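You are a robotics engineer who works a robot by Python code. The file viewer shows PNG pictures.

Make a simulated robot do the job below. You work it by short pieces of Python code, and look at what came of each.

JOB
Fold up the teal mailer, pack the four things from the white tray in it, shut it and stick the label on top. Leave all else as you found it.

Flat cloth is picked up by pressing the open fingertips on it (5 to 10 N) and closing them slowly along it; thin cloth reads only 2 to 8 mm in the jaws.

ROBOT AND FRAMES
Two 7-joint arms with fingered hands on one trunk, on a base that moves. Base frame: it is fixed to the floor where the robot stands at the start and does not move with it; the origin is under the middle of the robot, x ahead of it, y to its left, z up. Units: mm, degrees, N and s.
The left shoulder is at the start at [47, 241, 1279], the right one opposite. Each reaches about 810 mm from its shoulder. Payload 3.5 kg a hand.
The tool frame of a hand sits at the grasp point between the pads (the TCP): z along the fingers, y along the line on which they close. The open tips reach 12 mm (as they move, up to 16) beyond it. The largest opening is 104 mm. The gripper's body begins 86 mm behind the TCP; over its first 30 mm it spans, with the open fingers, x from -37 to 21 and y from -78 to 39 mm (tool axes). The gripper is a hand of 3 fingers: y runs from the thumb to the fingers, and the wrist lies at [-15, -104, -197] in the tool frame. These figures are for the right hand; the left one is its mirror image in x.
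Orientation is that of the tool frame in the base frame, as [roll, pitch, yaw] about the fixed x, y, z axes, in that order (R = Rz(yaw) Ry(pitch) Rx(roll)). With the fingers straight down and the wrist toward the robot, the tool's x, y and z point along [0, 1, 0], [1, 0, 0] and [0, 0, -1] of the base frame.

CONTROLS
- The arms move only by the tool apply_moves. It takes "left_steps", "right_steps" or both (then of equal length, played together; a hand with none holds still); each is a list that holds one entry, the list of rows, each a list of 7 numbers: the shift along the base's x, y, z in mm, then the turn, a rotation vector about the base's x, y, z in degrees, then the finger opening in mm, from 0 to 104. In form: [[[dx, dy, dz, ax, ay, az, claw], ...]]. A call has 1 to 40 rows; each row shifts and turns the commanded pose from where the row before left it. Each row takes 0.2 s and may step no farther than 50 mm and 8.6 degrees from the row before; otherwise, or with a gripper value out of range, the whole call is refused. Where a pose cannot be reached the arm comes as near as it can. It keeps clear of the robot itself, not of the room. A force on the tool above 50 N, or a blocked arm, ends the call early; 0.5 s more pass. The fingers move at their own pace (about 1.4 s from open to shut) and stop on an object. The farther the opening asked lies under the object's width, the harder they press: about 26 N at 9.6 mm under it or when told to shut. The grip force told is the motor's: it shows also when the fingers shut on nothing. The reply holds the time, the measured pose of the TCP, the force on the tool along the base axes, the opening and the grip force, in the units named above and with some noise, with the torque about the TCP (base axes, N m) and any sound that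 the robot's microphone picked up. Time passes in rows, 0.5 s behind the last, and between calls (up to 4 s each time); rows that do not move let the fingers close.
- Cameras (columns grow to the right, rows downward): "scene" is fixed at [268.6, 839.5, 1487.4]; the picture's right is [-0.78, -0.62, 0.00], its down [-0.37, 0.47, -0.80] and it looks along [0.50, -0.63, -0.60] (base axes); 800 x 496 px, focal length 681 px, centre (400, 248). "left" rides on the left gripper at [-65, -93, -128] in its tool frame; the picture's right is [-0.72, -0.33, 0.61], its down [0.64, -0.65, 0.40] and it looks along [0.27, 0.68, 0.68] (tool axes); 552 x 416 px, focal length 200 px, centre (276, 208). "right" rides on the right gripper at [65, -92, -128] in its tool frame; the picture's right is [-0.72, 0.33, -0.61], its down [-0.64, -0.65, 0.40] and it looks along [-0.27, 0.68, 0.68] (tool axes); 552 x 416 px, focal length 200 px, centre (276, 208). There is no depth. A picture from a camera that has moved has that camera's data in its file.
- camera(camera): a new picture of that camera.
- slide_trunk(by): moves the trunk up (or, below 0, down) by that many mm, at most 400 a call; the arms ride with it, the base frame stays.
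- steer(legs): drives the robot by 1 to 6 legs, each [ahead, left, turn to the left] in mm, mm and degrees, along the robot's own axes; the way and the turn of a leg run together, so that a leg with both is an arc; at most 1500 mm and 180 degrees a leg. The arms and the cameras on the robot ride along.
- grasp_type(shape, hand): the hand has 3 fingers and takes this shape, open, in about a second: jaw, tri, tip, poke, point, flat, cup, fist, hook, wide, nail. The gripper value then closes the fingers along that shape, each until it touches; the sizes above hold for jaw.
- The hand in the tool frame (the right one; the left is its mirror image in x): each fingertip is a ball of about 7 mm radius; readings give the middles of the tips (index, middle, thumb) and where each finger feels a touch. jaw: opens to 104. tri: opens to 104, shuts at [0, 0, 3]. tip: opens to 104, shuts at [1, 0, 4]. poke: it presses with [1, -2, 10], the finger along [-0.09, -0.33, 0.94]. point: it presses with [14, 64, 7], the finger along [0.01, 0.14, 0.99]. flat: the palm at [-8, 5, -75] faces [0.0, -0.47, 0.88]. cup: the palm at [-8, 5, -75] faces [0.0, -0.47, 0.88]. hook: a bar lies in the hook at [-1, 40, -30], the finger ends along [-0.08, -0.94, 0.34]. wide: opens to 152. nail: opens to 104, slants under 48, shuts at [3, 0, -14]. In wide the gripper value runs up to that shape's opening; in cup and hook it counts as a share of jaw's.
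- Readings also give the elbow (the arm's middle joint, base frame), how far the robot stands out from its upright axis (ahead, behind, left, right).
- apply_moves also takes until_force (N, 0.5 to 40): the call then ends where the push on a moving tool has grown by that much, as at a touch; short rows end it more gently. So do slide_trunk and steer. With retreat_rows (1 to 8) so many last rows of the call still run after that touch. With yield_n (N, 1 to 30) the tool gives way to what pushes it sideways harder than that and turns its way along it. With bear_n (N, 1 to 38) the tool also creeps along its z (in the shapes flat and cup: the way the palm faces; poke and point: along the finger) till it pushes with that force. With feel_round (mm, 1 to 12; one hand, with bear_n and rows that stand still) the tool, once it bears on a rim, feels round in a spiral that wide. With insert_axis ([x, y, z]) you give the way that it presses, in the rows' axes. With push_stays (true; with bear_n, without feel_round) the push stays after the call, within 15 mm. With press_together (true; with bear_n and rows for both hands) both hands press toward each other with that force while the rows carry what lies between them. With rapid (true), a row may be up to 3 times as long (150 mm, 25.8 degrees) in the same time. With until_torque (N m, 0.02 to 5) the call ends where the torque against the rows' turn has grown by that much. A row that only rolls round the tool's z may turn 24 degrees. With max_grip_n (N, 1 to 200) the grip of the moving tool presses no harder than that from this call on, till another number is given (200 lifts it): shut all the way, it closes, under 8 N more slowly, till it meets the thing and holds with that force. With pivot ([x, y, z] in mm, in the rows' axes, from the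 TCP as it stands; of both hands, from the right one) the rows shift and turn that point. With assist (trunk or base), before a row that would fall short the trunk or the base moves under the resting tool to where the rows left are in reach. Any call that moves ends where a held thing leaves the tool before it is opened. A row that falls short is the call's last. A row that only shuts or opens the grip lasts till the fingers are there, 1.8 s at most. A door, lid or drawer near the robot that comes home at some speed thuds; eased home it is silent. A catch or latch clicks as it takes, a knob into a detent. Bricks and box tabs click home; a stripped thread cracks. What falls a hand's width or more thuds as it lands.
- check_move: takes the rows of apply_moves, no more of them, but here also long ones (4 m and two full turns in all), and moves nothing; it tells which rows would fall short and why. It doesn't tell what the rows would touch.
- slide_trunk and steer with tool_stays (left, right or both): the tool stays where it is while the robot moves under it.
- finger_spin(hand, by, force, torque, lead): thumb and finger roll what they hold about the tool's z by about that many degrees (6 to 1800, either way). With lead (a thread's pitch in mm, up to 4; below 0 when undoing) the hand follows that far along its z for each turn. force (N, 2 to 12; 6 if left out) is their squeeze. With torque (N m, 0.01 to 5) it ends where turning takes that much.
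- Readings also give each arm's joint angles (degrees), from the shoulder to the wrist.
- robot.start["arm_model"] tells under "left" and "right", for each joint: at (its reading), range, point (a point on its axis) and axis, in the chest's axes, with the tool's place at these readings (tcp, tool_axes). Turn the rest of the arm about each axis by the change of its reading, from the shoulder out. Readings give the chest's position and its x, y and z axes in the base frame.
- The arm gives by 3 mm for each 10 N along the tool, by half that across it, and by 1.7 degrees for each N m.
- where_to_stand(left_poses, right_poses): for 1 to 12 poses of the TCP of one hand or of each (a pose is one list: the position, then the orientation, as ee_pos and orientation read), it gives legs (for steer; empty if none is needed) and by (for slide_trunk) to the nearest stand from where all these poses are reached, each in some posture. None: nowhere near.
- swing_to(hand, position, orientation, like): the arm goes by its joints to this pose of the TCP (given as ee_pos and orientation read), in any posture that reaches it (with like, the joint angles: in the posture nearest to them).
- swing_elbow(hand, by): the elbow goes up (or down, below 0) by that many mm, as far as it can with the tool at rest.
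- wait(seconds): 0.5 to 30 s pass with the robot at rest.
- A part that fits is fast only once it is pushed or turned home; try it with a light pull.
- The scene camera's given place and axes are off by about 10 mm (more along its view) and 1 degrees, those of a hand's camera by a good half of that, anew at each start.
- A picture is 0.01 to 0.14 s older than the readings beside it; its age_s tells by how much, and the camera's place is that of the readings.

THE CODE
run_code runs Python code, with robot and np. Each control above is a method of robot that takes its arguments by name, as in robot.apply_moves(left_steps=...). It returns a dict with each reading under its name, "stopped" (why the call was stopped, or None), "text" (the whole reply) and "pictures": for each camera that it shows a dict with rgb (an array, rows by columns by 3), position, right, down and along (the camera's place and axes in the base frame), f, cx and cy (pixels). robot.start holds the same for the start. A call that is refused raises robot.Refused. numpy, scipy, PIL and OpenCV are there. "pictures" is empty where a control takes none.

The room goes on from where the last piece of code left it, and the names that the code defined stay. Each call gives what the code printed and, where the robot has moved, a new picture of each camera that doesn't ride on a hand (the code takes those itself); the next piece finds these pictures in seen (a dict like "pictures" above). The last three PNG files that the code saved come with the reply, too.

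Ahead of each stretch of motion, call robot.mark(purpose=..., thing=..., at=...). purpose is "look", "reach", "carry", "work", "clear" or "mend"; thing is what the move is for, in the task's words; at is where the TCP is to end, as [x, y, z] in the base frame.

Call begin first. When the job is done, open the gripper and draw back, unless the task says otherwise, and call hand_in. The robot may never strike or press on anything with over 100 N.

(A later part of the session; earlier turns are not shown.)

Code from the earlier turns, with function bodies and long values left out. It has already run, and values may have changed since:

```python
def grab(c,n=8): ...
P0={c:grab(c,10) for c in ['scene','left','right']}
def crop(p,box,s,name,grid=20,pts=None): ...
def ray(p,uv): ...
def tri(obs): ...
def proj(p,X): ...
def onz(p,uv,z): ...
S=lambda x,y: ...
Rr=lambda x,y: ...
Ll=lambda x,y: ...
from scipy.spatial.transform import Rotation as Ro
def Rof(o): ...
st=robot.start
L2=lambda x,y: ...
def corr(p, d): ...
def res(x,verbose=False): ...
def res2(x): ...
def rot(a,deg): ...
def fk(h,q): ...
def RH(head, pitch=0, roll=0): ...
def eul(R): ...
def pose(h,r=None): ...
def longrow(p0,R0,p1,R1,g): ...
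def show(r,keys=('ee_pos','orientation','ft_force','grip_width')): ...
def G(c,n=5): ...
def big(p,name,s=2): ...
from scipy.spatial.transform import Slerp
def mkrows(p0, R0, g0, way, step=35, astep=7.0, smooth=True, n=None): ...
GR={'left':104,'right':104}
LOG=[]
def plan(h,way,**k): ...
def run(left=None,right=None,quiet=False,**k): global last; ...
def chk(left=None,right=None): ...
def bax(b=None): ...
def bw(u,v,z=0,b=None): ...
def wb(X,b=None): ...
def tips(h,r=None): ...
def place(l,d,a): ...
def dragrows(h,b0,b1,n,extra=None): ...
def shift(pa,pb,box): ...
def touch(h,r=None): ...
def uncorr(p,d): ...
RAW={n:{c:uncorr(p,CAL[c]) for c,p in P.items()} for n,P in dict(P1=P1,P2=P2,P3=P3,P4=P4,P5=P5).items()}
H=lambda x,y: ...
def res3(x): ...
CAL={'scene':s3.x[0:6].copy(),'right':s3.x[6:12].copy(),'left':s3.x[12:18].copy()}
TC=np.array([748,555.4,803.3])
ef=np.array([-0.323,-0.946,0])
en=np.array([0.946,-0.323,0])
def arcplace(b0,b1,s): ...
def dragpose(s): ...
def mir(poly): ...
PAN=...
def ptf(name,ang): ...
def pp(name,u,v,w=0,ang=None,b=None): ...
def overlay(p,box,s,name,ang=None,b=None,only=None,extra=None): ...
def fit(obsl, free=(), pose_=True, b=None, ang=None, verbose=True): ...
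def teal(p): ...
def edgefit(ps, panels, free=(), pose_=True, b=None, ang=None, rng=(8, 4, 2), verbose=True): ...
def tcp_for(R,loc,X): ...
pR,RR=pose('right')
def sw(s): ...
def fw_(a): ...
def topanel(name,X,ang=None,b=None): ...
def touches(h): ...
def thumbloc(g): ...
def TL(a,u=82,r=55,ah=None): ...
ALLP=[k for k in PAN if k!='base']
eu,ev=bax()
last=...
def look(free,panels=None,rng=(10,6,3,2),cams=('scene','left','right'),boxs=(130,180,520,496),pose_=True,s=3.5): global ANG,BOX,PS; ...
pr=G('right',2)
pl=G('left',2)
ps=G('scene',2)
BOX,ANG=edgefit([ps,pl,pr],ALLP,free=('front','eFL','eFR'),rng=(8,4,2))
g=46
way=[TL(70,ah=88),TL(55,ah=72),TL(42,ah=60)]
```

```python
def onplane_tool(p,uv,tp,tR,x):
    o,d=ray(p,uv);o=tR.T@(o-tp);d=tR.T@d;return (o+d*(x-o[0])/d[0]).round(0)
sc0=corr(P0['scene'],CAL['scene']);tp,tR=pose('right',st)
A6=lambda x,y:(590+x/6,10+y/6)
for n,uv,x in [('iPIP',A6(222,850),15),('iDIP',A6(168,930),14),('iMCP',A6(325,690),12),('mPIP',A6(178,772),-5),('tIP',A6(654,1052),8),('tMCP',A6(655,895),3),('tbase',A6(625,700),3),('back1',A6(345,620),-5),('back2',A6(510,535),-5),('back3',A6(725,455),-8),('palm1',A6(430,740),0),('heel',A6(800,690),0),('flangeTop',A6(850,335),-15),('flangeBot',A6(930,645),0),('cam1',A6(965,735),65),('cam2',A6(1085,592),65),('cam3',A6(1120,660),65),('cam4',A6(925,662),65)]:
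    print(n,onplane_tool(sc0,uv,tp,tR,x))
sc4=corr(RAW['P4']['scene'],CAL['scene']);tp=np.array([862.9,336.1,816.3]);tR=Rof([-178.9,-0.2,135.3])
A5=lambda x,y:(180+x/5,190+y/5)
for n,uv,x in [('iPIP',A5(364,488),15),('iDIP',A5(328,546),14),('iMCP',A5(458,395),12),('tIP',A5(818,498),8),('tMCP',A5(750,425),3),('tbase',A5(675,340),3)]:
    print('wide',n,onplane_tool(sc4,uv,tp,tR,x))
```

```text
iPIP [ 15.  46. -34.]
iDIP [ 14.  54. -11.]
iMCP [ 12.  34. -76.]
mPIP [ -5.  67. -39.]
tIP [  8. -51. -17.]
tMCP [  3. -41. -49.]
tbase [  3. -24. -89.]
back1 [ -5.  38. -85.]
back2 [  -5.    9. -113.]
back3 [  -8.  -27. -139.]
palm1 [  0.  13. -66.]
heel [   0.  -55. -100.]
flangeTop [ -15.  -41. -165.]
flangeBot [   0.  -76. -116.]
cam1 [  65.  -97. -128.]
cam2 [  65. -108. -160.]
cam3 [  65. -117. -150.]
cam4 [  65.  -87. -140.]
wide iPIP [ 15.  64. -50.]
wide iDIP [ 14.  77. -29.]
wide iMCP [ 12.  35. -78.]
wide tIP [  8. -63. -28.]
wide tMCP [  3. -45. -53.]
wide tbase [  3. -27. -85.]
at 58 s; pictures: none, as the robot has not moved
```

```python
def tiploc(h,g,shape='jaw'):
    z=np.interp(g,[0,50,104,152],[4,4,3,-13]);y=np.interp(g,[0,104,152],[6.5,58.5,83])
    T=np.array([[6,y,z-0.5],[-11,y,z+0.5],[0,-y,z-1.5]])
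    return T*[1 if h=='right' else -1,1,1]
def handpts(h,p,R,g,T=None):
    s=np.array([1 if h=='right' else -1,1,1.]);T=tiploc('right',g) if T is None else np.array(T)*s
    caps=[]
    for nm,m,t in [('index',np.array([8,33,-77.]),T[0]),('middle',np.array([-14,36,-80.]),T[1])]:
        d=t-m;L=np.linalg.norm(d);a=46;b=max(40,L-a+0.5);xx=(a*a-b*b+L*L)/(2*L);hh=np.sqrt(max(a*a-xx*xx,0))
        n=np.cross([-1,0,0],d);n/=np.linalg.norm(n);pip=m+d/L*xx+n*hh
        caps+=[(nm+'P',m,pip,9.5,9),(nm,pip,t,8.5,7)]
    tb=np.array([2,-24,-88.]);t=T[2];bul=np.array([0,-np.interp(-t[1],[7,59,83],[14,3,-2]),0])
    mc=tb+(t-tb)*0.45+bul;caps+=[('thumbP',tb,mc,17,11),('thumb',mc,t,10,7)]
    caps+=[('palm',np.array([4,22,-84.]),np.array([0,-50,-122.]),18,22),('palm',np.array([-12,22,-86.]),np.array([-22,-50,-124.]),17,20),
      ('wrist',np.array([-15,-66,-146.]),np.array([-15,-104,-197.]),34,45),('cam',np.array([66,-97,-135.]),np.array([72,-108,-150.]),18,18),('cam',np.array([15,-75,-140.]),np.array([60,-100,-142.]),8,8)]
    P=[];Rd=[];N=[]
    for nm,a,b,ra,rb in caps:
        k=int(np.linalg.norm(b-a)/6)+2
        for f in np.linspace(0,1,k): P.append((a+(b-a)*f)*s);Rd.append(ra+(rb-ra)*f);N.append(nm)
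    return np.array(P)@R.T+p,np.array(Rd),np.array(N)
from matplotlib.path import Path as MP
def paneldist(X,name,ang,b=None):
    L=topanel(name,X,ang,b);poly=np.array(PAN[name][3],float)
    ins=MP(poly).contains_points(L[:,:2]);d=np.full(len(L),1e9)
    for a,c in zip(poly,np.roll(poly,-1,0)):
        t=np.clip((L[:,:2]-a)@(c-a)/((c-a)@(c-a)),0,1);d=np.minimum(d,np.linalg.norm(L[:,:2]-a-t[:,None]*(c-a),axis=1))
    d[ins]=0
    return np.hypot(d,np.maximum(np.abs(L[:,2]+1.25)-1.25,0))
def tabledist(X):
    l=(X-TC)@ef;d=(X-TC)@en;z=X[:,2]
    return np.linalg.norm(np.stack([np.maximum(-l,0),np.maximum(-d,0),np.maximum(np.maximum(z-800.8,762-z),0)],1),axis=1)
def clear(h,w,ang=None,b=None,other=None,thr=12,T=None):
    X,Rd,N=handpts(h,w[0],w[1],w[2],T);out=[];ang=ang or ANG
    ds={k:paneldist(X,k,ang,b)-Rd for k in PAN};ds['table']=tabledist(X)-Rd
    if other is not None:
        Y,Ry,_=handpts('left' if h=='right' else 'right',*other);ds['other']=(np.linalg.norm(X[:,None]-Y[None],axis=2)-Ry).min(1)-Rd
    for k,d in ds.items():
        if d.min()<thr: out.append(f"{k}/{'+'.join(f'{n}:{d[N==n].min():.0f}' for n in sorted(set(N[d<thr])))}")
    return ' '.join(out)
def cur(h): return (*pose(h),GR[h])
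eu,ev=bax()
def RB(psi,pitch=0,roll=0,b=None): return RH((b or BOX)['a']+psi,pitch,roll)
def TL2(a,g,R,u=70,r=56): return (tcp_for(R,tiploc('left',g)[2],pp('front',u,-67-r,-9.5,ang={'front':a})),R,g)
pR,RR=pose('right');Rnew=(pR+40*ev,RR,152)
for a,g,R in [(51,70,RB(35,45,-10)),(75,95,RB(30,50,-5)),(100,104,RB(25,52)),(125,104,RB(25,52)),(147,104,RB(25,52)),(170,104,RB(25,50))]:
    w=TL2(a,g,R);print(a,wb(w[0]).round(0),clear('left',w,{**ANG,'front':a,'eFR':0},other=Rnew,thr=25))
print(eul(RB(35,45,-10)),last['left_orientation'])
```

```text
Traceback (most recent call last):
  File "code35", line 22, in <module>
    from matplotlib.path import Path as MP
ModuleNotFoundError: No module named 'matplotlib'
at 58 s; pictures: none, as the robot has not moved
```

```python
def inpoly(P,poly):
    ins=np.zeros(len(P),bool)
    for a,c in zip(poly,np.roll(poly,-1,0)):
        if a[1]==c[1]: continue
        ins^=((a[1]>P[:,1])!=(c[1]>P[:,1]))&(P[:,0]<(c[0]-a[0])*(P[:,1]-a[1])/(c[1]-a[1])+a[0])
    return ins
def paneldist(X,name,ang,b=None):
    L=topanel(name,X,ang,b);poly=np.array(PAN[name][3],float)
    ins=inpoly(L[:,:2],poly);d=np.full(len(L),1e9)
    for a,c in zip(poly,np.roll(poly,-1,0)):
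        t=np.clip((L[:,:2]-a)@(c-a)/((c-a)@(c-a)),0,1);d=np.minimum(d,np.linalg.norm(L[:,:2]-a-t[:,None]*(c-a),axis=1))
    d[ins]=0
    return np.hypot(d,np.maximum(np.abs(L[:,2]+1.25)-1.25,0))
def tabledist(X):
    l=(X-TC)@ef;d=(X-TC)@en;z=X[:,2]
    return np.linalg.norm(np.stack([np.maximum(-l,0),np.maximum(-d,0),np.maximum(np.maximum(z-800.8,762-z),0)],1),axis=1)
def clear(h,w,ang=None,b=None,other=None,thr=12,T=None):
    X,Rd,N=handpts(h,w[0],w[1],w[2],T);out=[];ang=ang or ANG
    ds={k:paneldist(X,k,ang,b)-Rd for k in PAN};ds['table']=tabledist(X)-Rd
    if other is not None:
        Y,Ry,_=handpts('left' if h=='right' else 'right',*other);ds['other']=(np.linalg.norm(X[:,None]-Y[None],axis=2)-Ry).min(1)-Rd
    for k,d in ds.items():
        if d.min()<thr: out.append(f"{k}/{'+'.join(f'{n}:{d[N==n].min():.0f}' for n in sorted(set(N[d<thr])))}")
    return ' '.join(out)
def cur(h): return (*pose(h),GR[h])
eu,ev=bax()
def RB(psi,pitch=0,roll=0,b=None): return RH((b or BOX)['a']+psi,pitch,roll)
def TL2(a,g,R,u=70,r=56): return (tcp_for(R,tiploc('left',g)[2],pp('front',u,-67-r,-9.5,ang={'front':a})),R,g)
pR,RR=pose('right');Rnew=(pR+40*ev,RR,152)
for a,g,R in [(51,70,RB(35,45,-10)),(75,95,RB(30,50,-5)),(100,104,RB(25,52)),(125,104,RB(25,52)),(147,104,RB(25,52)),(170,104,RB(25,50))]:
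    w=TL2(a,g,R);print(a,wb(w[0]).round(0),clear('left',w,{**ANG,'front':a,'eFR':0},other=Rnew,thr=25))
print(eul(RB(35,45,-10)),last['left_orientation'])
```

```text
51 [ 50. -89.  67.] front/thumb:-1+thumbP:22 eFR/thumb:23
75 [ 50. -62.  93.] front/thumb:0
100 [ 55. -34. 102.] front/thumb:-0
125 [ 55. -10.  96.] front/thumb:0
147 [55.  7. 83.] front/thumb:-0
170 [55. 20. 62.] base/thumb:10 front/thumb:-0 table/thumb:12 other/index:13+middle:22
[135.0, 10.0, 19.47] [144.1, -35.6, 7.1]
at 58 s; pictures: none, as the robot has not moved
```

```python
def RF(ah,psi): return rot(-eu,ah)@RB(psi,88)
spec=[(52,70,RF(54,40)),(75,95,RF(48,35)),(100,104,RF(44,30)),(125,104,RF(42,28)),(140,104,RF(42,28)),(152,104,RF(42,28))]
way=[TL2(a,g,R,u=76) for a,g,R in spec]
for (a,g,R),w in zip(spec,way): print(a,wb(w[0]).round(0),clear('left',w,{**ANG,'front':a,'eFR':0},other=Rnew,thr=25))
rl=plan('left',way,step=16)
t=chk(left=rl)
if 'short' not in t:
    robot.mark(purpose='work',thing='teal mailer front wall',at=list(map(float,way[-1][0])))
    run(right=[list(map(float,np.r_[ev*40/3,0,0,0,152]))]*3,bear_n=14,push_stays=True,quiet=True)
    run(left=rl+[[0]*6+[104]]*5);print(touch('left'),last['left_mean force'])
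    ANG['front']=147;ANG['eFR']=0
    look(('front','eFL','eFR'))
    print(topanel('front',touches('left')[2]).round(1),wb(tips('right')).round(0))
```

```text
52 [ 76. -75.  63.] front/thumb:-4+thumbP:11 eFR/thumb:6+thumbP:14
75 [ 76. -49.  87.] front/thumb:0+thumbP:18 eFR/thumb:11+thumbP:21
100 [ 76. -24.  97.] front/thumb:-0 eFR/thumb:18
125 [76. -2. 93.] front/thumb:0 eFR/thumb:21
140 [76. 10. 84.] front/thumb:0 eFR/thumb:22
152 [76. 18. 75.] front/thumb:0 eFR/thumb:22 other/index:17+middle:20
every row is in reach
left fingertips at the last pose, as now bent (base frame): [[718.0, 373.0, 896.0], [734.0, 375.0, 902.0], [733.0, 416.0, 854.0]]
t 62.3 stopped None
  left [[728.1, 400.4, 884.2], [132.4, -19.2, 5.7], [2.4, 11.4, 8.2], 96.0]
  right [[706.9, 307.4, 803.8], [-176.9, -4.2, 151.9], [-1.7, -4.1, 15.3], 150.1]
   ["left joints allow a turn about the tool's z of: [220.0, -210.0]"]
[None, None, [-2.2, -67.6, 6.7]] [0.58, 11.04, 9.44]
edgefit [802.1 390.2 803.3] -104.4 {'front': np.float64(141.8), 'eFL': np.float64(-14.7), 'eFR': np.float64(-7.4)} n [250, 121, 146] med 0.89
[  73.3 -110.7   -5.1] [[ 57.  21.  10.]
 [ 42.  28.   8.]
 [ 90. 184.  19.]]
at 64 s; pictures: scene, a.png, l.png, r.png
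```

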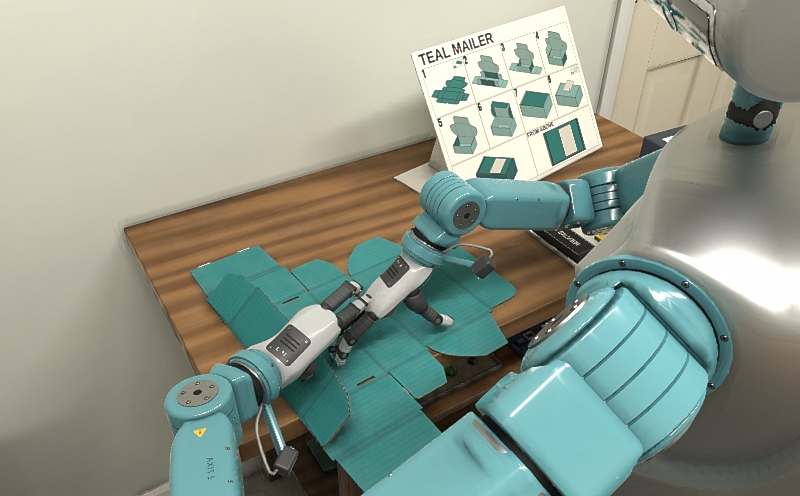

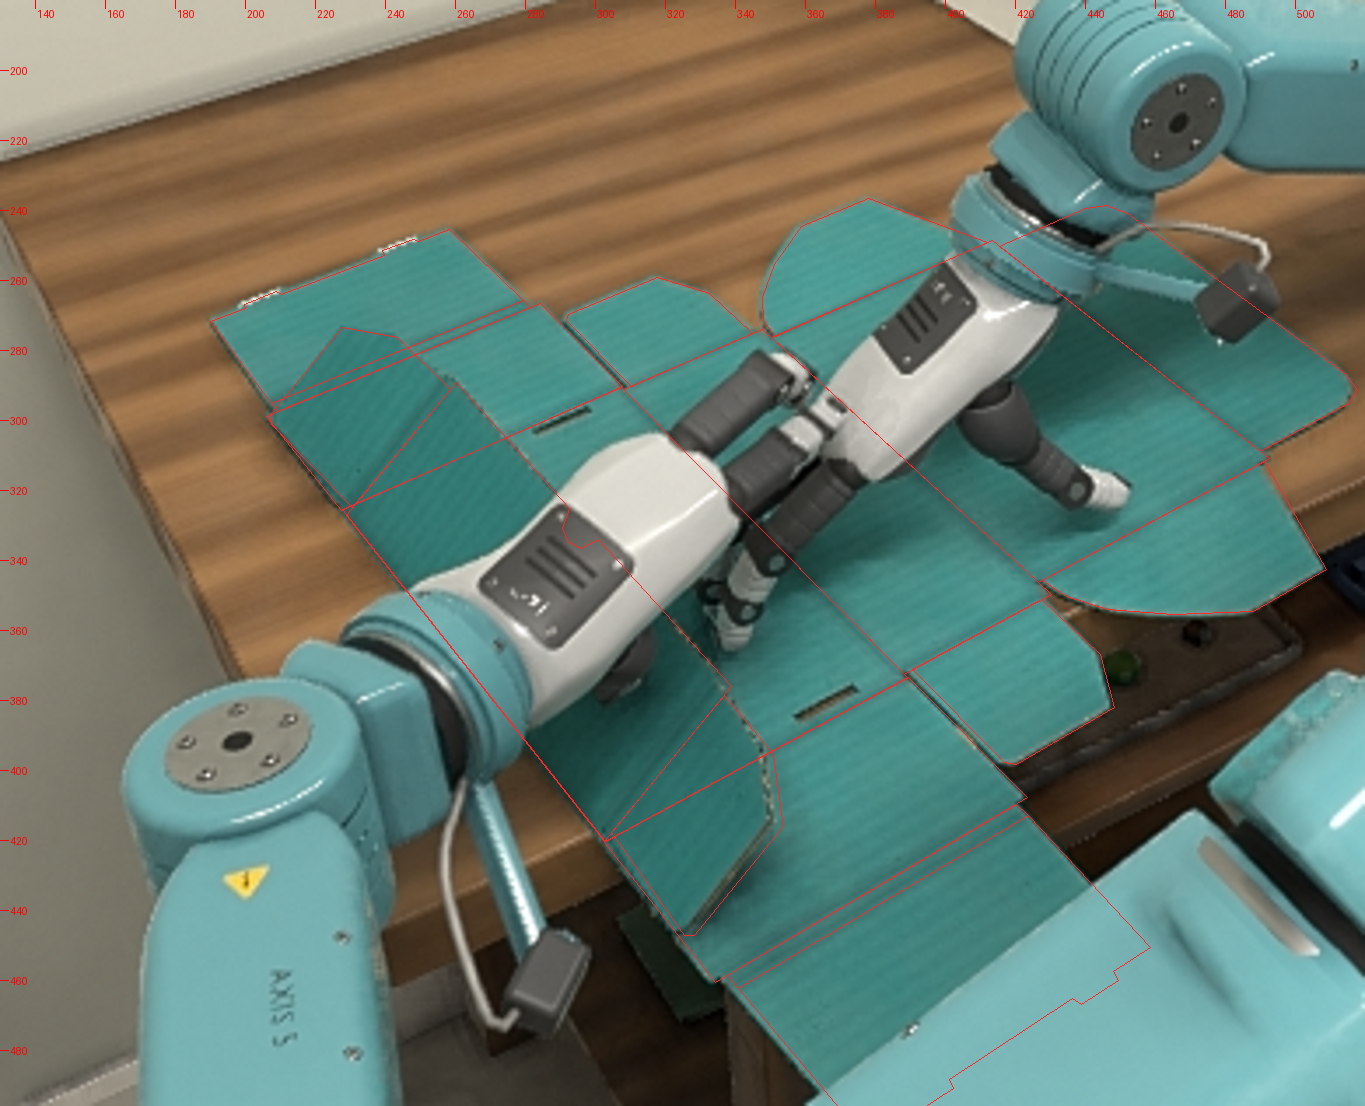

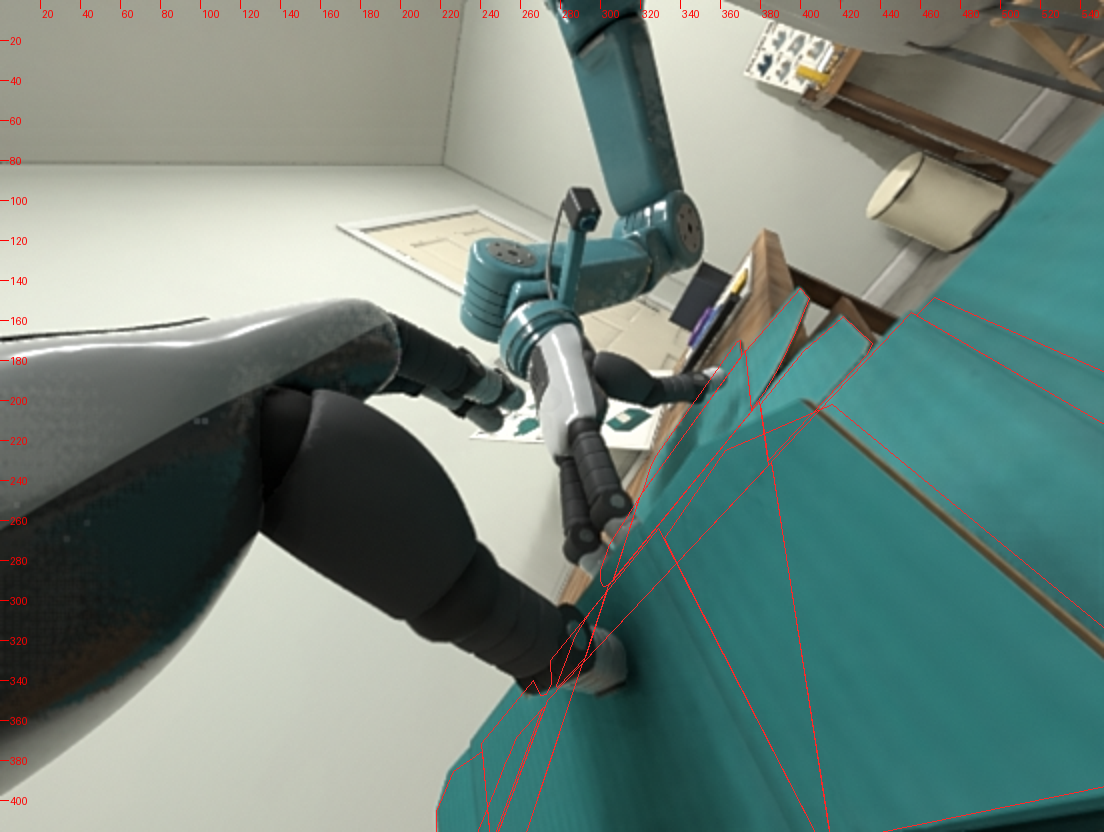

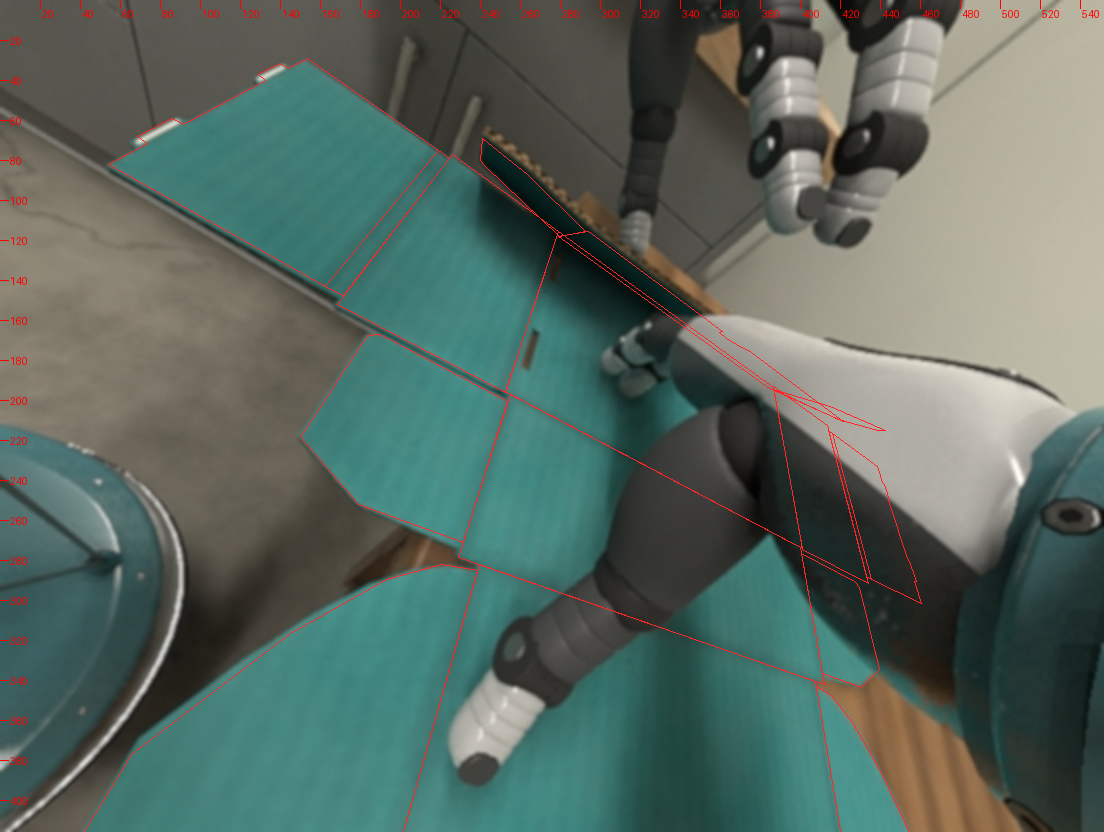

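```python
PSmax=PS
b_,a_=edgefit([PS['scene'],PS['right']],['front','eFL','eFR'],free=('front',),pose_=False,ang={**ANG,'eFL':0,'eFR':0,'front':138},rng=(6,3,2))
b_,a_=edgefit([PS['scene']],['front'],free=('front',),pose_=False,ang={**ANG,'eFL':0,'eFR':0,'front':138},rng=(6,3,2))
eu,ev=bax()
way=[TL2(a,104,RF(42,28),u=76,r=58) for a in (125,100,75,58)]
robot.mark(purpose='clear',thing='teal mailer front wall',at=list(map(float,way[-1][0])))
run(left=plan('left',way,step=20)+[[0]*6+[104]]*2);print(touch('left'),last['left_mean force'])
ANG.update(front=78,eFR=3,eFL=0)
look(('front','eFL','eFR'),rng=(16,10,6,3,2))
```

```text
edgefit [802.1 390.2 803.3] -104.4 {'front': np.float64(141.7)} n [30, 27] med 0.75
edgefit [802.1 390.2 803.3] -104.4 {'front': np.float64(137.5)} n [18] med 0.5
t 66.3 stopped None
  left [[743.9, 467.4, 884.7], [128.6, -17.4, 7.5], [-0.6, -0.4, -0.6], 103.5]
  right [[708.2, 307.7, 801.7], [-176.7, -4.3, 151.9], [0.1, -0.8, 13.4], 150.8]
   ["left joints allow a turn about the tool's z of: [360.0, -220.0]"]
None [-0.07, 0.28, -0.01]
edgefit [801.7 389.5 803.3] -104.24 {'front': np.float64(74.7), 'eFL': np.float64(-0.8), 'eFR': np.float64(-3.5)} n [320, 199, 148] med 0.98
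at 66 s; pictures: scene, a.png, l.png, r.png
```

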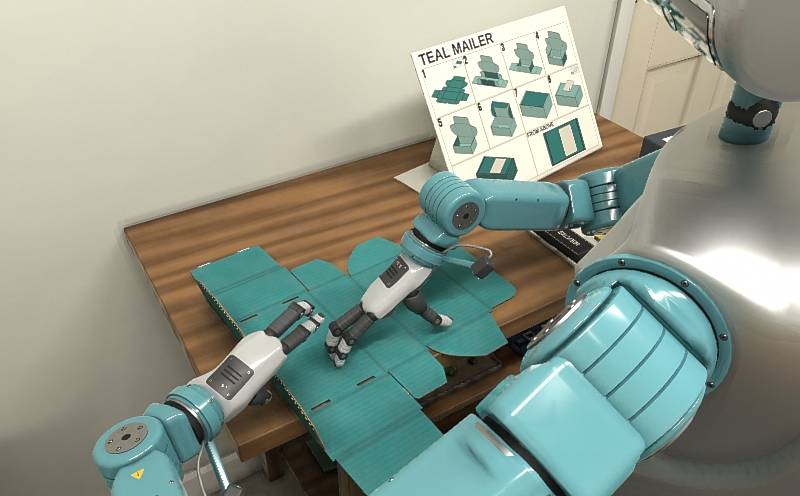

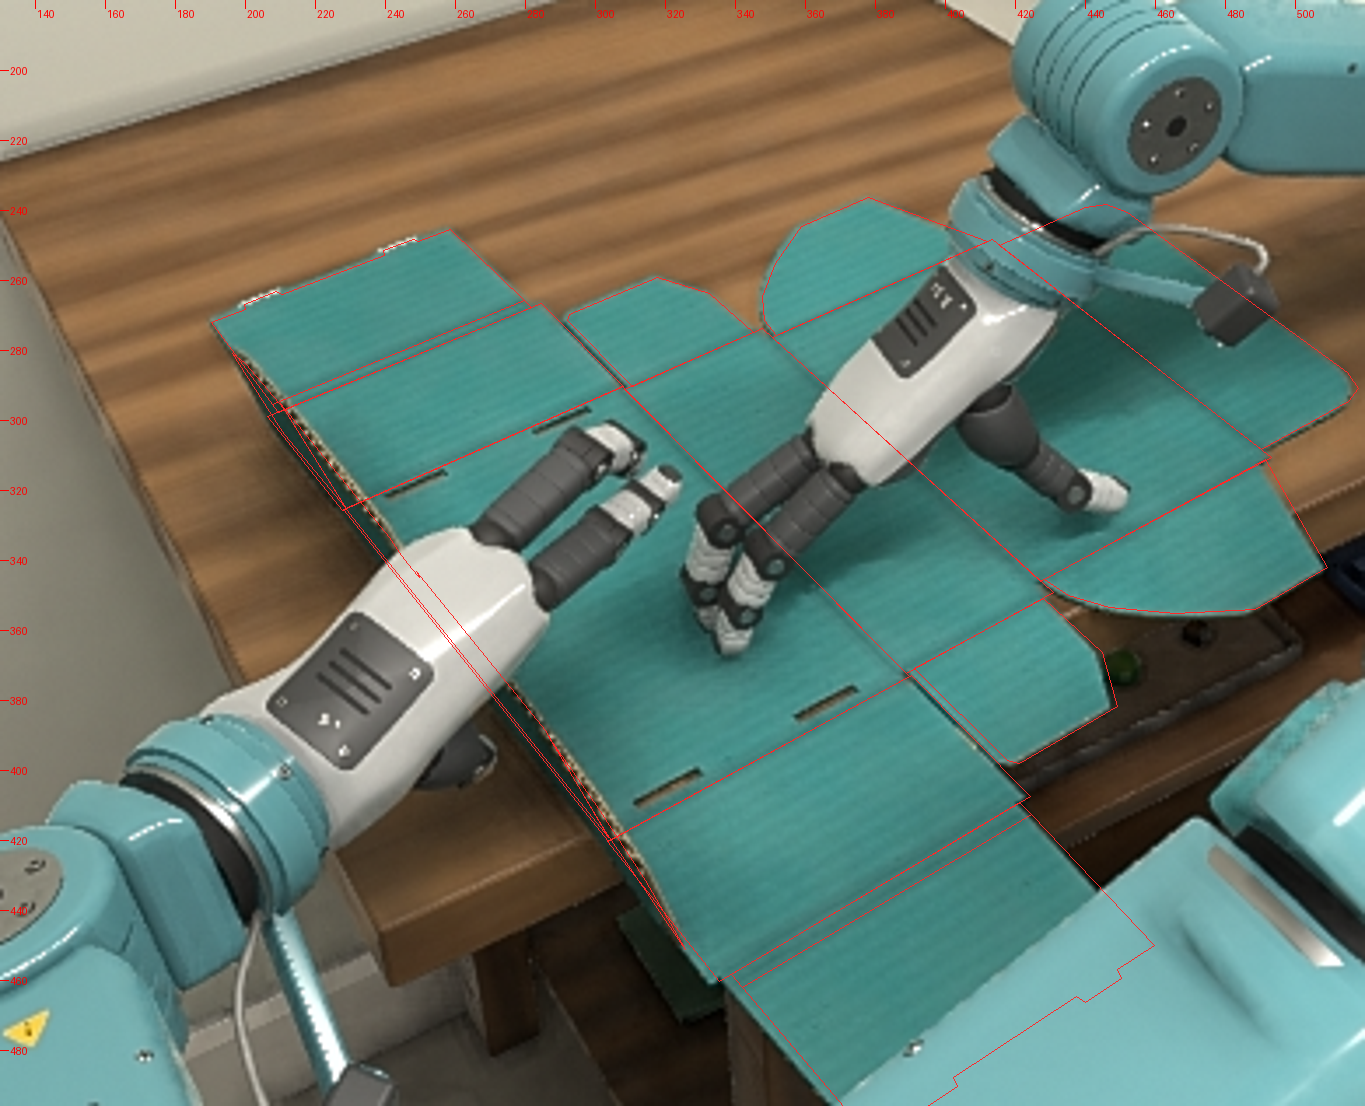

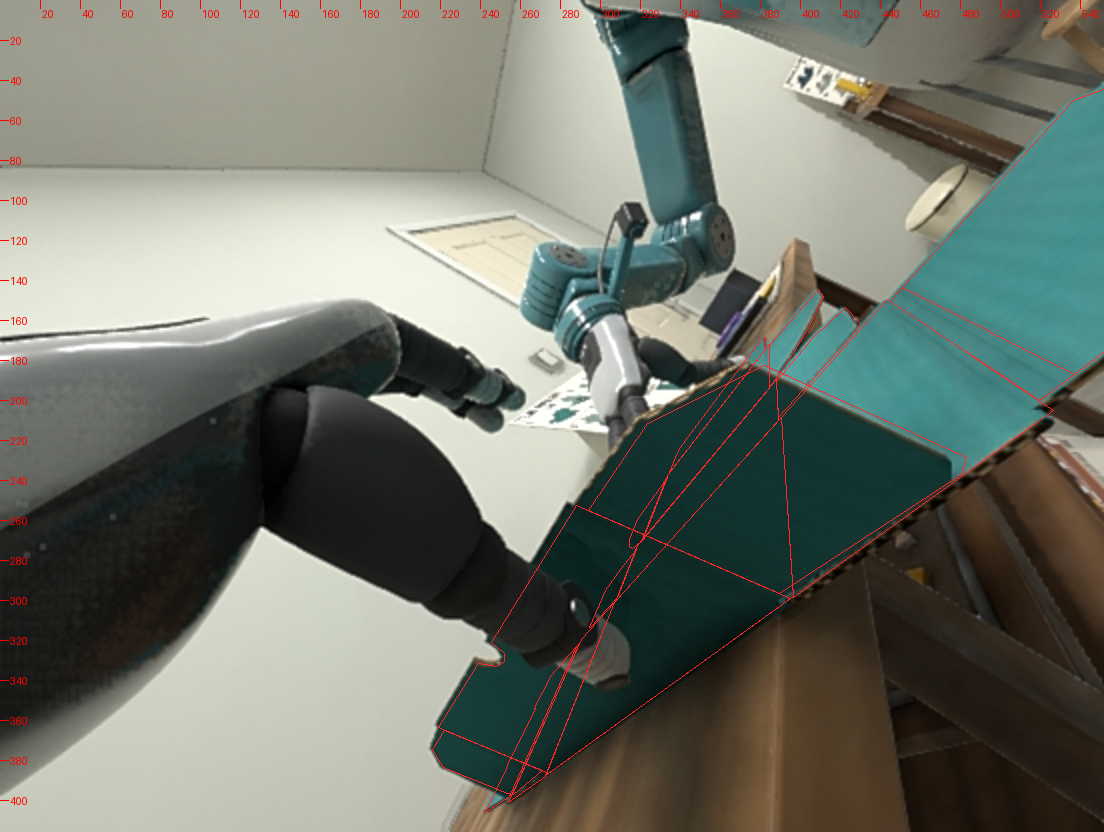

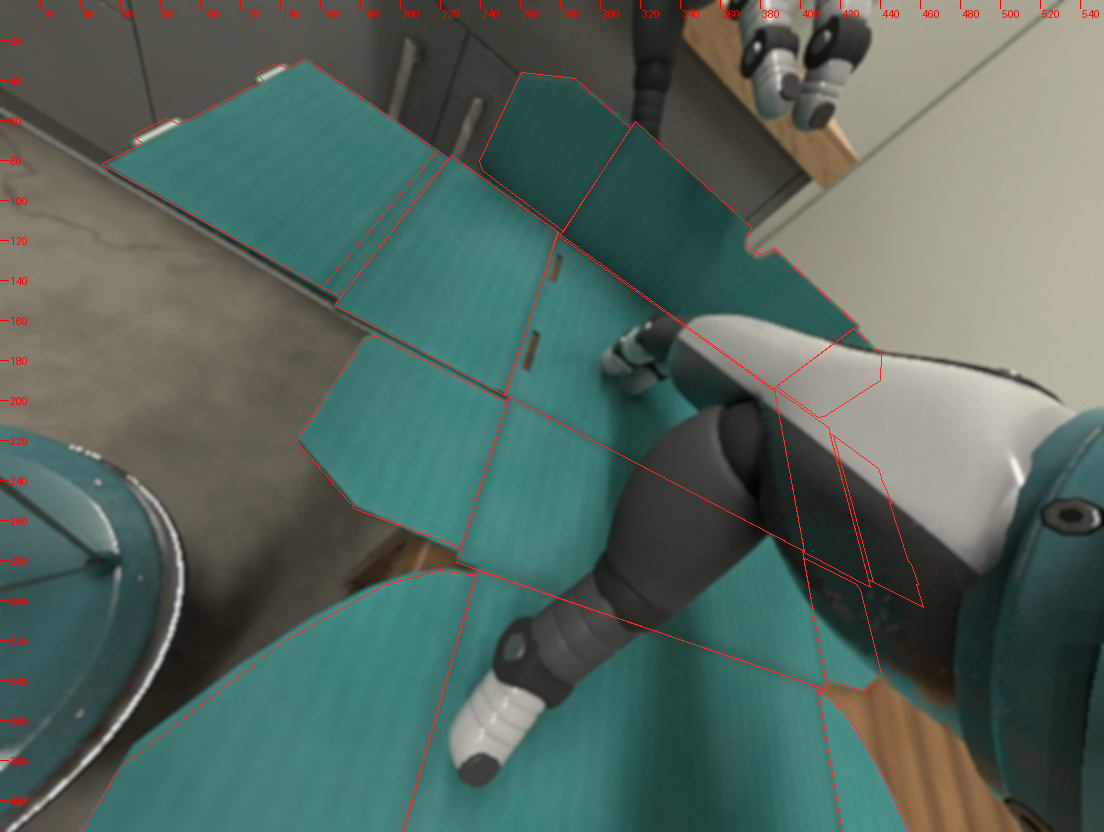

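```python
ANG.update(eFR=0,eFL=0);eu,ev=bax()
for psi,pit,rol,u,v in [(90,48,-20,72,-42),(85,50,-25,75,-42),(80,52,-25,78,-40),(90,55,-30,78,-40)]:
    R=RB(psi,pit,rol);w=(tcp_for(R,tiploc('left',0)[2],bw(u,v,8)),R,0)
    print(psi,pit,rol,wb(w[0]).round(0),wb(w[0]+R@[15,-104,-197]).round(0),(w[0]+R@[15,-104,-197]).round(0))
    for a in (0,125,138): print('   ',a,clear('left',w,{**ANG,'back':a},thr=10,other=cur('right') if a==0 else None))
print((bw(78,-40)-TC)@en)
```

```text
90 48 -20 [ 70. -44.  14.] [285. -77.  60.] [544. 534. 864.]
    0 base/middle:5+thumb:1 front/middle:0+middleP:-3+palm:1 eFR/middleP:4+palm:-12+thumbP:6 oR/thumb:9 table/middle:8+thumb:4
    125 base/middle:5+thumb:1 front/middle:0+middleP:-3+palm:1 eFR/middleP:4+palm:-12+thumbP:6 oR/thumb:9 table/middle:8+thumb:4
    138 base/middle:5+thumb:1 front/middle:0+middleP:-3+palm:1 eFR/middleP:4+palm:-12+thumbP:6 oR/thumb:9 wR/indexP:9+palm:6 table/middle:8+thumb:4
85 50 -25 [ 73. -45.  14.] [287. -97.  50.] [548. 554. 853.]
    0 base/middle:4+thumb:1 front/indexP:10+middle:-4+middleP:-9+palm:-0 eFR/middleP:-0+palm:-13+thumb:10+thumbP:-4 oR/thumb:7 table/middle:7+thumb:4
    125 base/middle:4+thumb:1 front/indexP:10+middle:-4+middleP:-9+palm:-0 eFR/middleP:-0+palm:-13+thumb:10+thumbP:-4 oR/thumb:7 table/middle:7+thumb:4
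    138 base/middle:4+thumb:1 front/indexP:10+middle:-4+middleP:-9+palm:-0 eFR/middleP:-0+palm:-13+thumb:10+thumbP:-4 oR/thumb:7 table/middle:7+thumb:4
80 52 -25 [ 76. -42.  14.] [ 286. -110.   43.] [551. 567. 847.]
    0 base/middle:5+thumb:1 front/indexP:9+middle:-3+middleP:-9+palm:1 eFR/middleP:-2+palm:-13+thumb:7+thumbP:-8 oR/thumb:6+thumbP:8 table/middle:7+thumb:4
    125 base/middle:5+thumb:1 front/indexP:9+middle:-3+middleP:-9+palm:1 eFR/middleP:-2+palm:-13+thumb:7+thumbP:-8 oR/thumb:6+thumbP:8 table/middle:7+thumb:4
    138 base/middle:5+thumb:1 front/indexP:9+middle:-3+middleP:-9+palm:1 eFR/middleP:-2+palm:-13+thumb:7+thumbP:-8 oR/thumb:6+thumbP:8 table/middle:7+thumb:4
90 55 -30 [ 76. -43.  14.] [297. -70.  30.] [531. 531. 834.]
    0 base/middle:4+thumb:1 front/indexP:9+middle:-5+middleP:-9 eFR/indexP:8+middle:6+middleP:-9+palm:-18+thumbP:3 oR/thumb:4+thumbP:6 iR/wrist:-6 table/middle:6+thumb:4
    125 base/middle:4+thumb:1 front/indexP:9+middle:-5+middleP:-9 eFR/indexP:8+middle:6+middleP:-9+palm:-18+thumbP:3 oR/thumb:4+thumbP:6 iR/wrist:-6 table/middle:6+thumb:4
    138 base/middle:4+thumb:1 front/indexP:9+middle:-5+middleP:-9 eFR/indexP:8+middle:6+middleP:-9+palm:-18+thumbP:3 oR/thumb:4+thumbP:6 iR/wrist:-6 table/middle:6+thumb:4
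23.412860601013758
at 66 s; pictures: none, as the robot has not moved
```

```python
for psi,pit,rol,u,v in [(92,45,-5,78,-40),(95,42,-8,78,-40),(92,48,-8,80,-38),(90,38,-10,80,-38),(90,30,-15,80,-35),(90,30,-25,80,-25)]:
    R=RB(psi,pit,rol);w=(tcp_for(R,tiploc('left',0)[2],bw(u,v,8)),R,0)
    print(psi,pit,rol,wb(w[0]).round(0),wb(w[0]+R@[15,-104,-197]).round(0),(w[0]+R@[15,-104,-197]).round(0))
    for a in (0,130,138): print('   ',a,clear('left',w,{**ANG,'back':a},thr=8,other=cur('right') if a==0 else None))
```

```text
92 45 -5 [ 75. -41.  14.] [289. -54.  79.] [535. 513. 882.]
    0 base/middle:8+thumb:1 table/thumb:4
    130 base/middle:8+thumb:1 wR/palm:6 table/thumb:4
    138 base/middle:8+thumb:1 lid/indexP:-3+middleP:7+palm:4 wR/indexP:-10+middleP:3+palm:-14 table/thumb:4
95 42 -8 [ 75. -41.  14.] [285. -48.  88.] [537. 507. 891.]
    0 base/middle:7+thumb:1 table/thumb:4
    130 base/middle:7+thumb:1 wR/palm:7 table/thumb:4
    138 base/middle:7+thumb:1 lid/indexP:-5+middleP:7+palm:1 wR/indexP:-9+middleP:6+palm:-13+thumbP:5 table/thumb:4
92 48 -8 [ 78. -39.  14.] [294. -54.  66.] [530. 514. 870.]
    0 base/middle:8+thumb:1 eFR/palm:7 oR/thumb:7 table/thumb:4
    130 base/middle:8+thumb:1 eFR/palm:7 oR/thumb:7 table/thumb:4
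    138 base/middle:8+thumb:1 eFR/palm:7 oR/thumb:7 lid/indexP:2 wR/indexP:-7+middleP:7+palm:-11 table/thumb:4
90 38 -10 [ 76. -39.  14.] [280. -70. 101.] [548. 526. 904.]
    0 base/middle:5+thumb:1 eFR/palm:8 table/middle:8+thumb:4
    130 base/middle:5+thumb:1 eFR/palm:8 table/middle:8+thumb:4
    138 base/middle:5+thumb:1 eFR/palm:8 lid/indexP:-7+middleP:8+palm:-3 wR/indexP:-7+middleP:8+palm:-12+thumbP:6 table/middle:8+thumb:4
90 30 -15 [ 76. -36.  13.] [264. -82. 124.] [566. 534. 927.]
    0 base/index:8+middle:3+thumb:1 table/middle:5+thumb:4
    130 base/index:8+middle:3+thumb:1 table/middle:5+thumb:4
    138 base/index:8+middle:3+thumb:1 lid/indexP:-4+palm:-10 wR/indexP:3+palm:-10+thumbP:4 table/middle:5+thumb:4
90 30 -25 [ 76. -27.  13.] [264. -91. 114.] [568. 543. 917.]
    0 base/middle:1+thumb:1 front/middleP:6+palm:2 eFR/palm:-1 table/middle:3+thumb:4
    130 base/middle:1+thumb:1 front/middleP:6+palm:2 eFR/palm:-1 table/middle:3+thumb:4
    138 base/middle:1+thumb:1 front/middleP:6+palm:2 eFR/palm:-1 lid/indexP:2+palm:-3 wR/indexP:7+palm:-3+thumbP:7 table/middle:3+thumb:4
at 66 s; pictures: none, as the robot has not moved
```

```python
def pathcheck(h,rows,ang=None,other=None,thr=4,b=None,start=None):
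    p,R=start or pose(h)
    for i,r in enumerate(rows):
        p=p+np.array(r[:3]);R=Ro.from_rotvec(r[3:6],degrees=True).as_matrix()@R
        s=clear(h,(p,R,r[6]),ang,b=b,other=other,thr=thr)
        if s: print('  row',i+1,s)
def rmix(Ra,Rb,f): return Slerp([0,1],Ro.from_matrix([Ra,Rb]))(f).as_matrix()
RLh=RB(92,45,-5);pL,RLc=pose('left')
hold=lambda z:tcp_for(RLh,tiploc('left',0)[2],bw(78,-40,z))
way=[(bw(80,-70,122),rmix(RLc,RLh,0.25),70),(bw(84,-52,100),rmix(RLc,RLh,0.75),10),(hold(55),RLh,0),(hold(15),RLh,0)]
rl=plan('left',way,step=25)
pathcheck('left',rl,other=cur('right'))
t=chk(left=rl)
if 'short' not in t:
    robot.mark(purpose='reach',thing='teal mailer',at=list(map(float,hold(7))))
    run(left=rl)
    run(left=[[0,0,-3,0,0,0,0]]*6,until_force=3);print(touch('left'),wb(tips('left')).round(1))
    look(('front',))
```

```text
every row is in reach
left fingertips at the last pose, as now bent (base frame): [[781.0, 437.0, 864.0], [786.0, 453.0, 863.0], [699.0, 452.0, 782.0]]
t 69.4 stopped None
  left [[739.1, 447.5, 825.3], [134.9, 5.1, 77.7], [0.3, -0.7, -1.3], 0.0]
  right [[707.5, 309.2, 802.9], [-177.0, -4.3, 152.0], [2.4, 1.3, 13.5], 150.7]
   ["left joints allow a turn about the tool's z of: [70.0, -20.0]"]
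t 71.0 stopped stopped in row 6 (left hand): the force on the tool changed by as much as was asked; the commanded pose now lies on the row's line, as far along as the tool got
  left [[738.5, 449.0, 814.7], [134.9, 5.1, 77.7], [0.3, -0.2, 0.4], 0.0]
  right [[707.6, 309.0, 802.7], [-177.0, -4.2, 152.0], [2.5, 0.4, 14.5], 150.7]
   ["left joints allow a turn about the tool's z of: [70.0, -20.0]", "stopped in row 6 (left hand): the force on the tool changed by as much as was asked; the commanded pose now lies on the row's line, as far along as the tool got"]
None [[ 70.9 -35.4  11. ]
 [ 73.8 -53.6   8.1]
 [ 77.1 -42.5   9.4]]
edgefit [804.3 390.1 803.3] -104.43 {'front': np.float64(75.4)} n [331, 151, 132] med 0.98
at 71 s; pictures: scene, a.png, l.png, r.png
```

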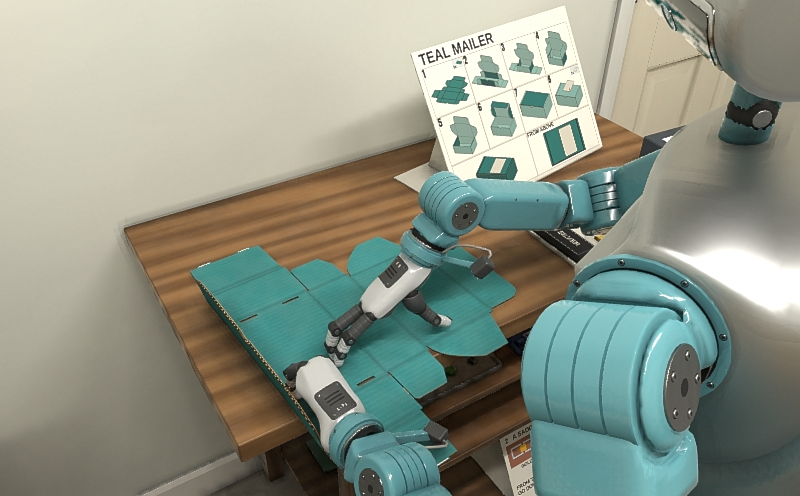

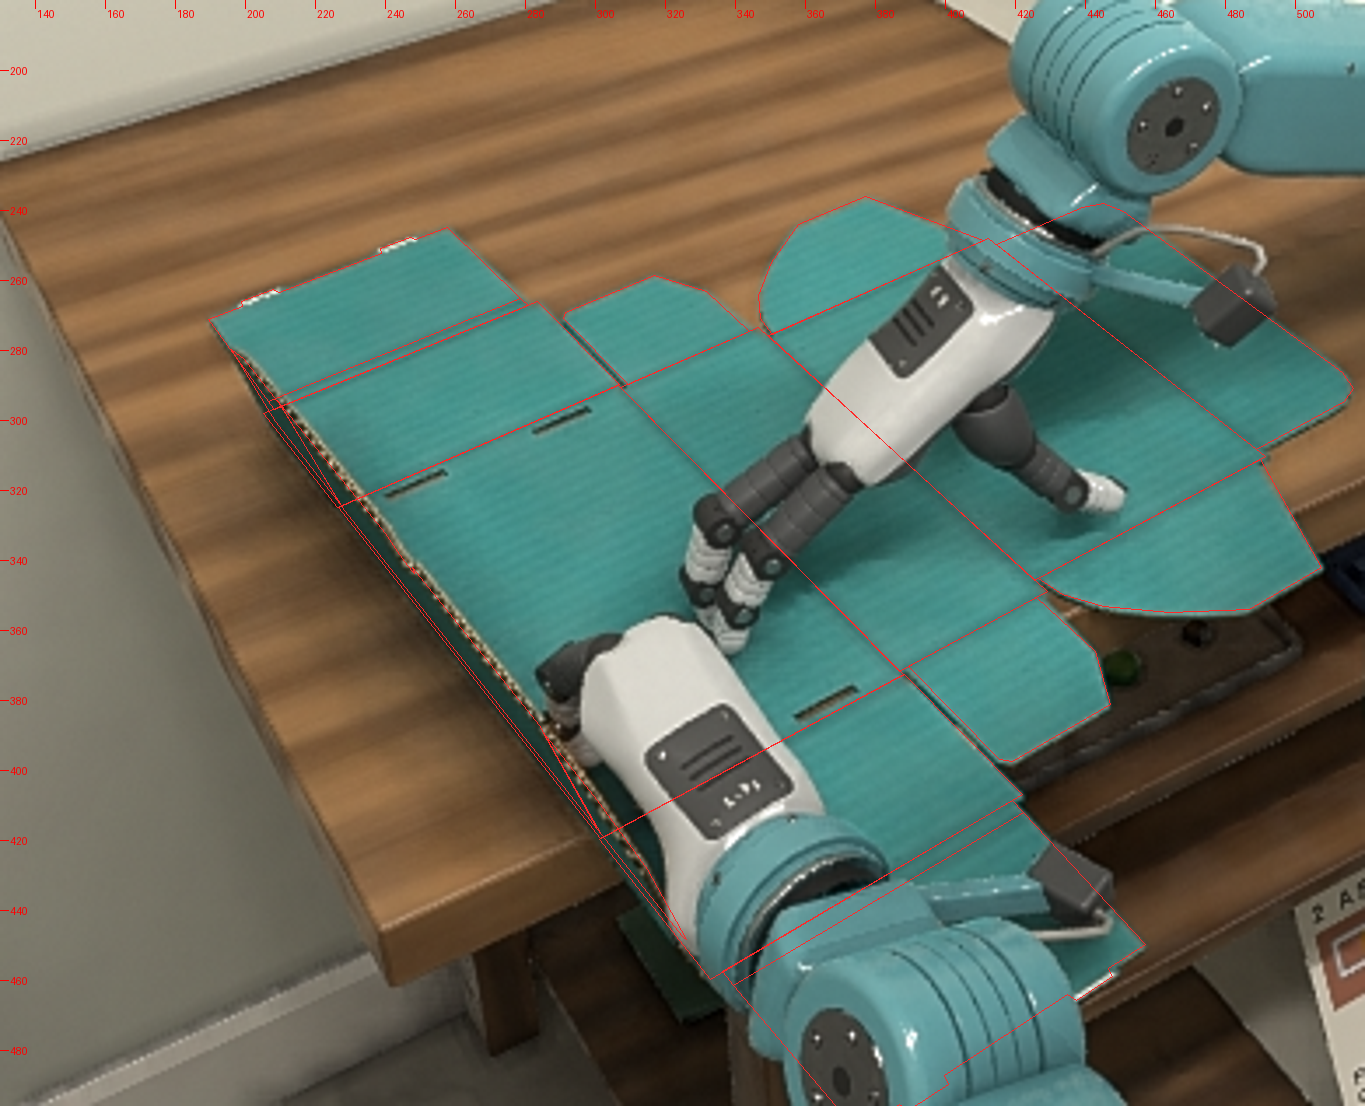

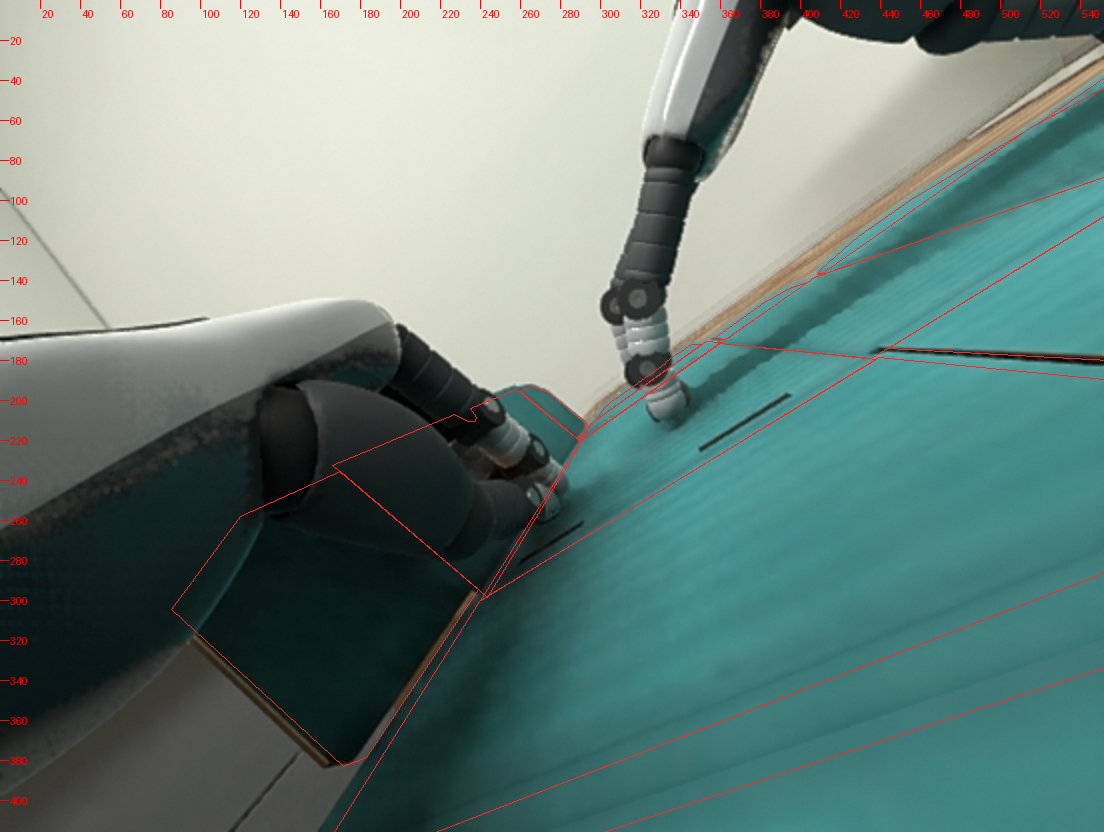

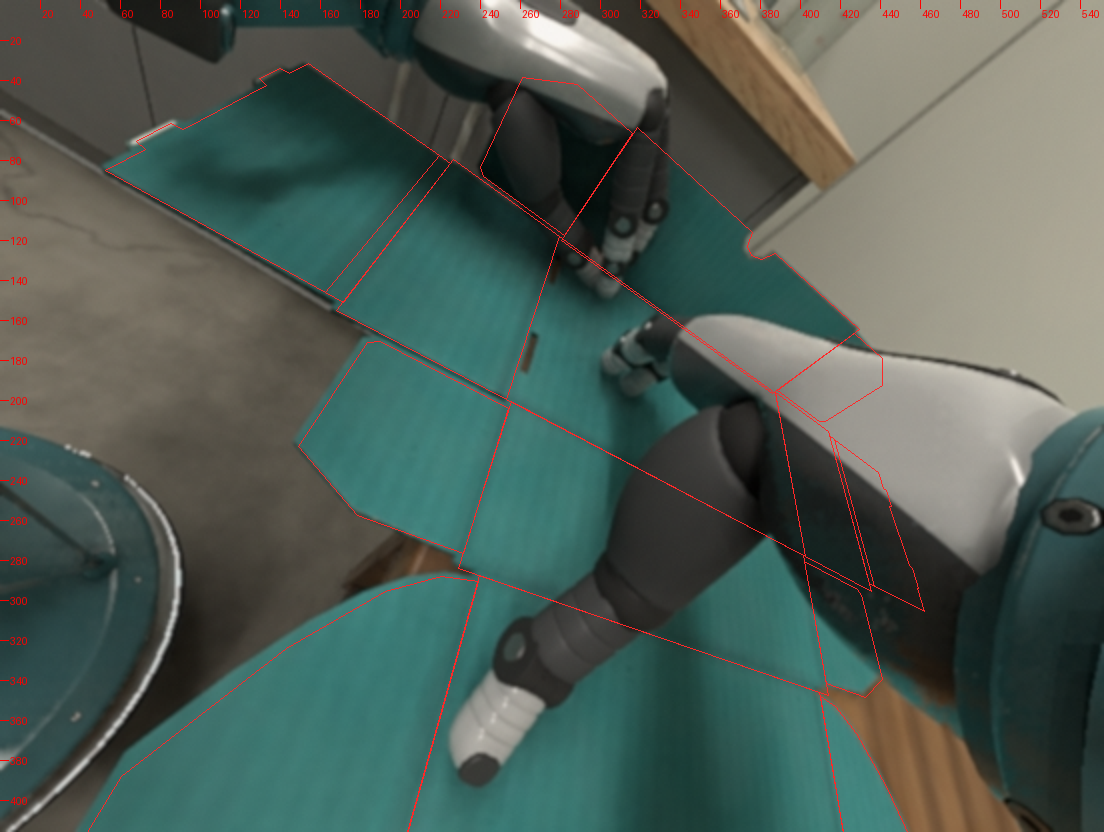

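```python
try:
    run(left=[[0]*7]*3,bear_n=16,push_stays=True,insert_axis=[0,0,-1])
except robot.Refused as e:
    print('refused',e);run(left=[[0,0,-2,0,0,0,0]]*2+[[0]*7]*2)
print(touch('left'),last.get('left_mean force'),wb(tips('left')).round(1))
BOX,ANG=edgefit([G('scene',2),G('right',2)],ALLP,free=('front',),rng=(4,2));eu,ev=bax()
RW=RH(38,15)
flatloc=np.array([0,105,-19.])
pre=tcp_for(RW,flatloc,bw(185,265,15))
pR,RR=pose('right')
way=[(pR+[-10,-25,35],RH(58,0),152),(pR+[-110,-120,55],RH(46,8),152),(pre,RW,152)]
rr=plan('right',way,step=40)
pathcheck('right',rr,other=cur('left'),thr=8)
print(pre)
t=chk(right=rr)
if 'short' not in t:
    robot.mark(purpose='reach',thing='teal mailer back wall',at=list(map(float,tcp_for(RW,flatloc,bw(147,225,-14)))))
    run(right=rr)
    last=robot.grasp_type(shape='flat',hand='right');print(last['text']);GR['right']=104
    look(None,boxs=(300,150,700,450))
```

```text
t 72.2 stopped None
  left [[738.4, 448.7, 812.6], [134.0, 5.0, 77.5], [-3.1, 1.4, 14.9], 0.0]
  right [[706.7, 309.2, 802.8], [-176.9, -4.2, 152.1], [2.4, 2.2, 13.9], 150.8]
   ["left joints allow a turn about the tool's z of: [70.0, -20.0]"]
[None, None, [-1.2, 0.2, 5.9]] [-1.98, 1.19, 9.69] [[ 73.2 -34.9  10.4]
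 [ 73.8 -52.3   8.4]
 [ 77.6 -41.7   8. ]]
edgefit [802.6 390.5 803.3] -104.4 {'front': np.float64(75.2)} n [340, 144] med 0.8
[481.43213874 120.35376066 772.77140956]
right hand would fall short: row 5, 6, 7, 8, 9 (row 5: joint 4 at its end (1 is at the shoulder); short by 37.0 mm and 3.0 degrees; the last pose is in reach with the trunk moved by 50.0 mm; with assist the robot looks for a place from which the rows are in reach)
right fingertips at the last pose, as now bent (base frame): [[537.0, 170.0, 795.0], [548.0, 156.0, 794.0], [413.0, 65.0, 761.0]]
at 72 s; pictures: scene
```

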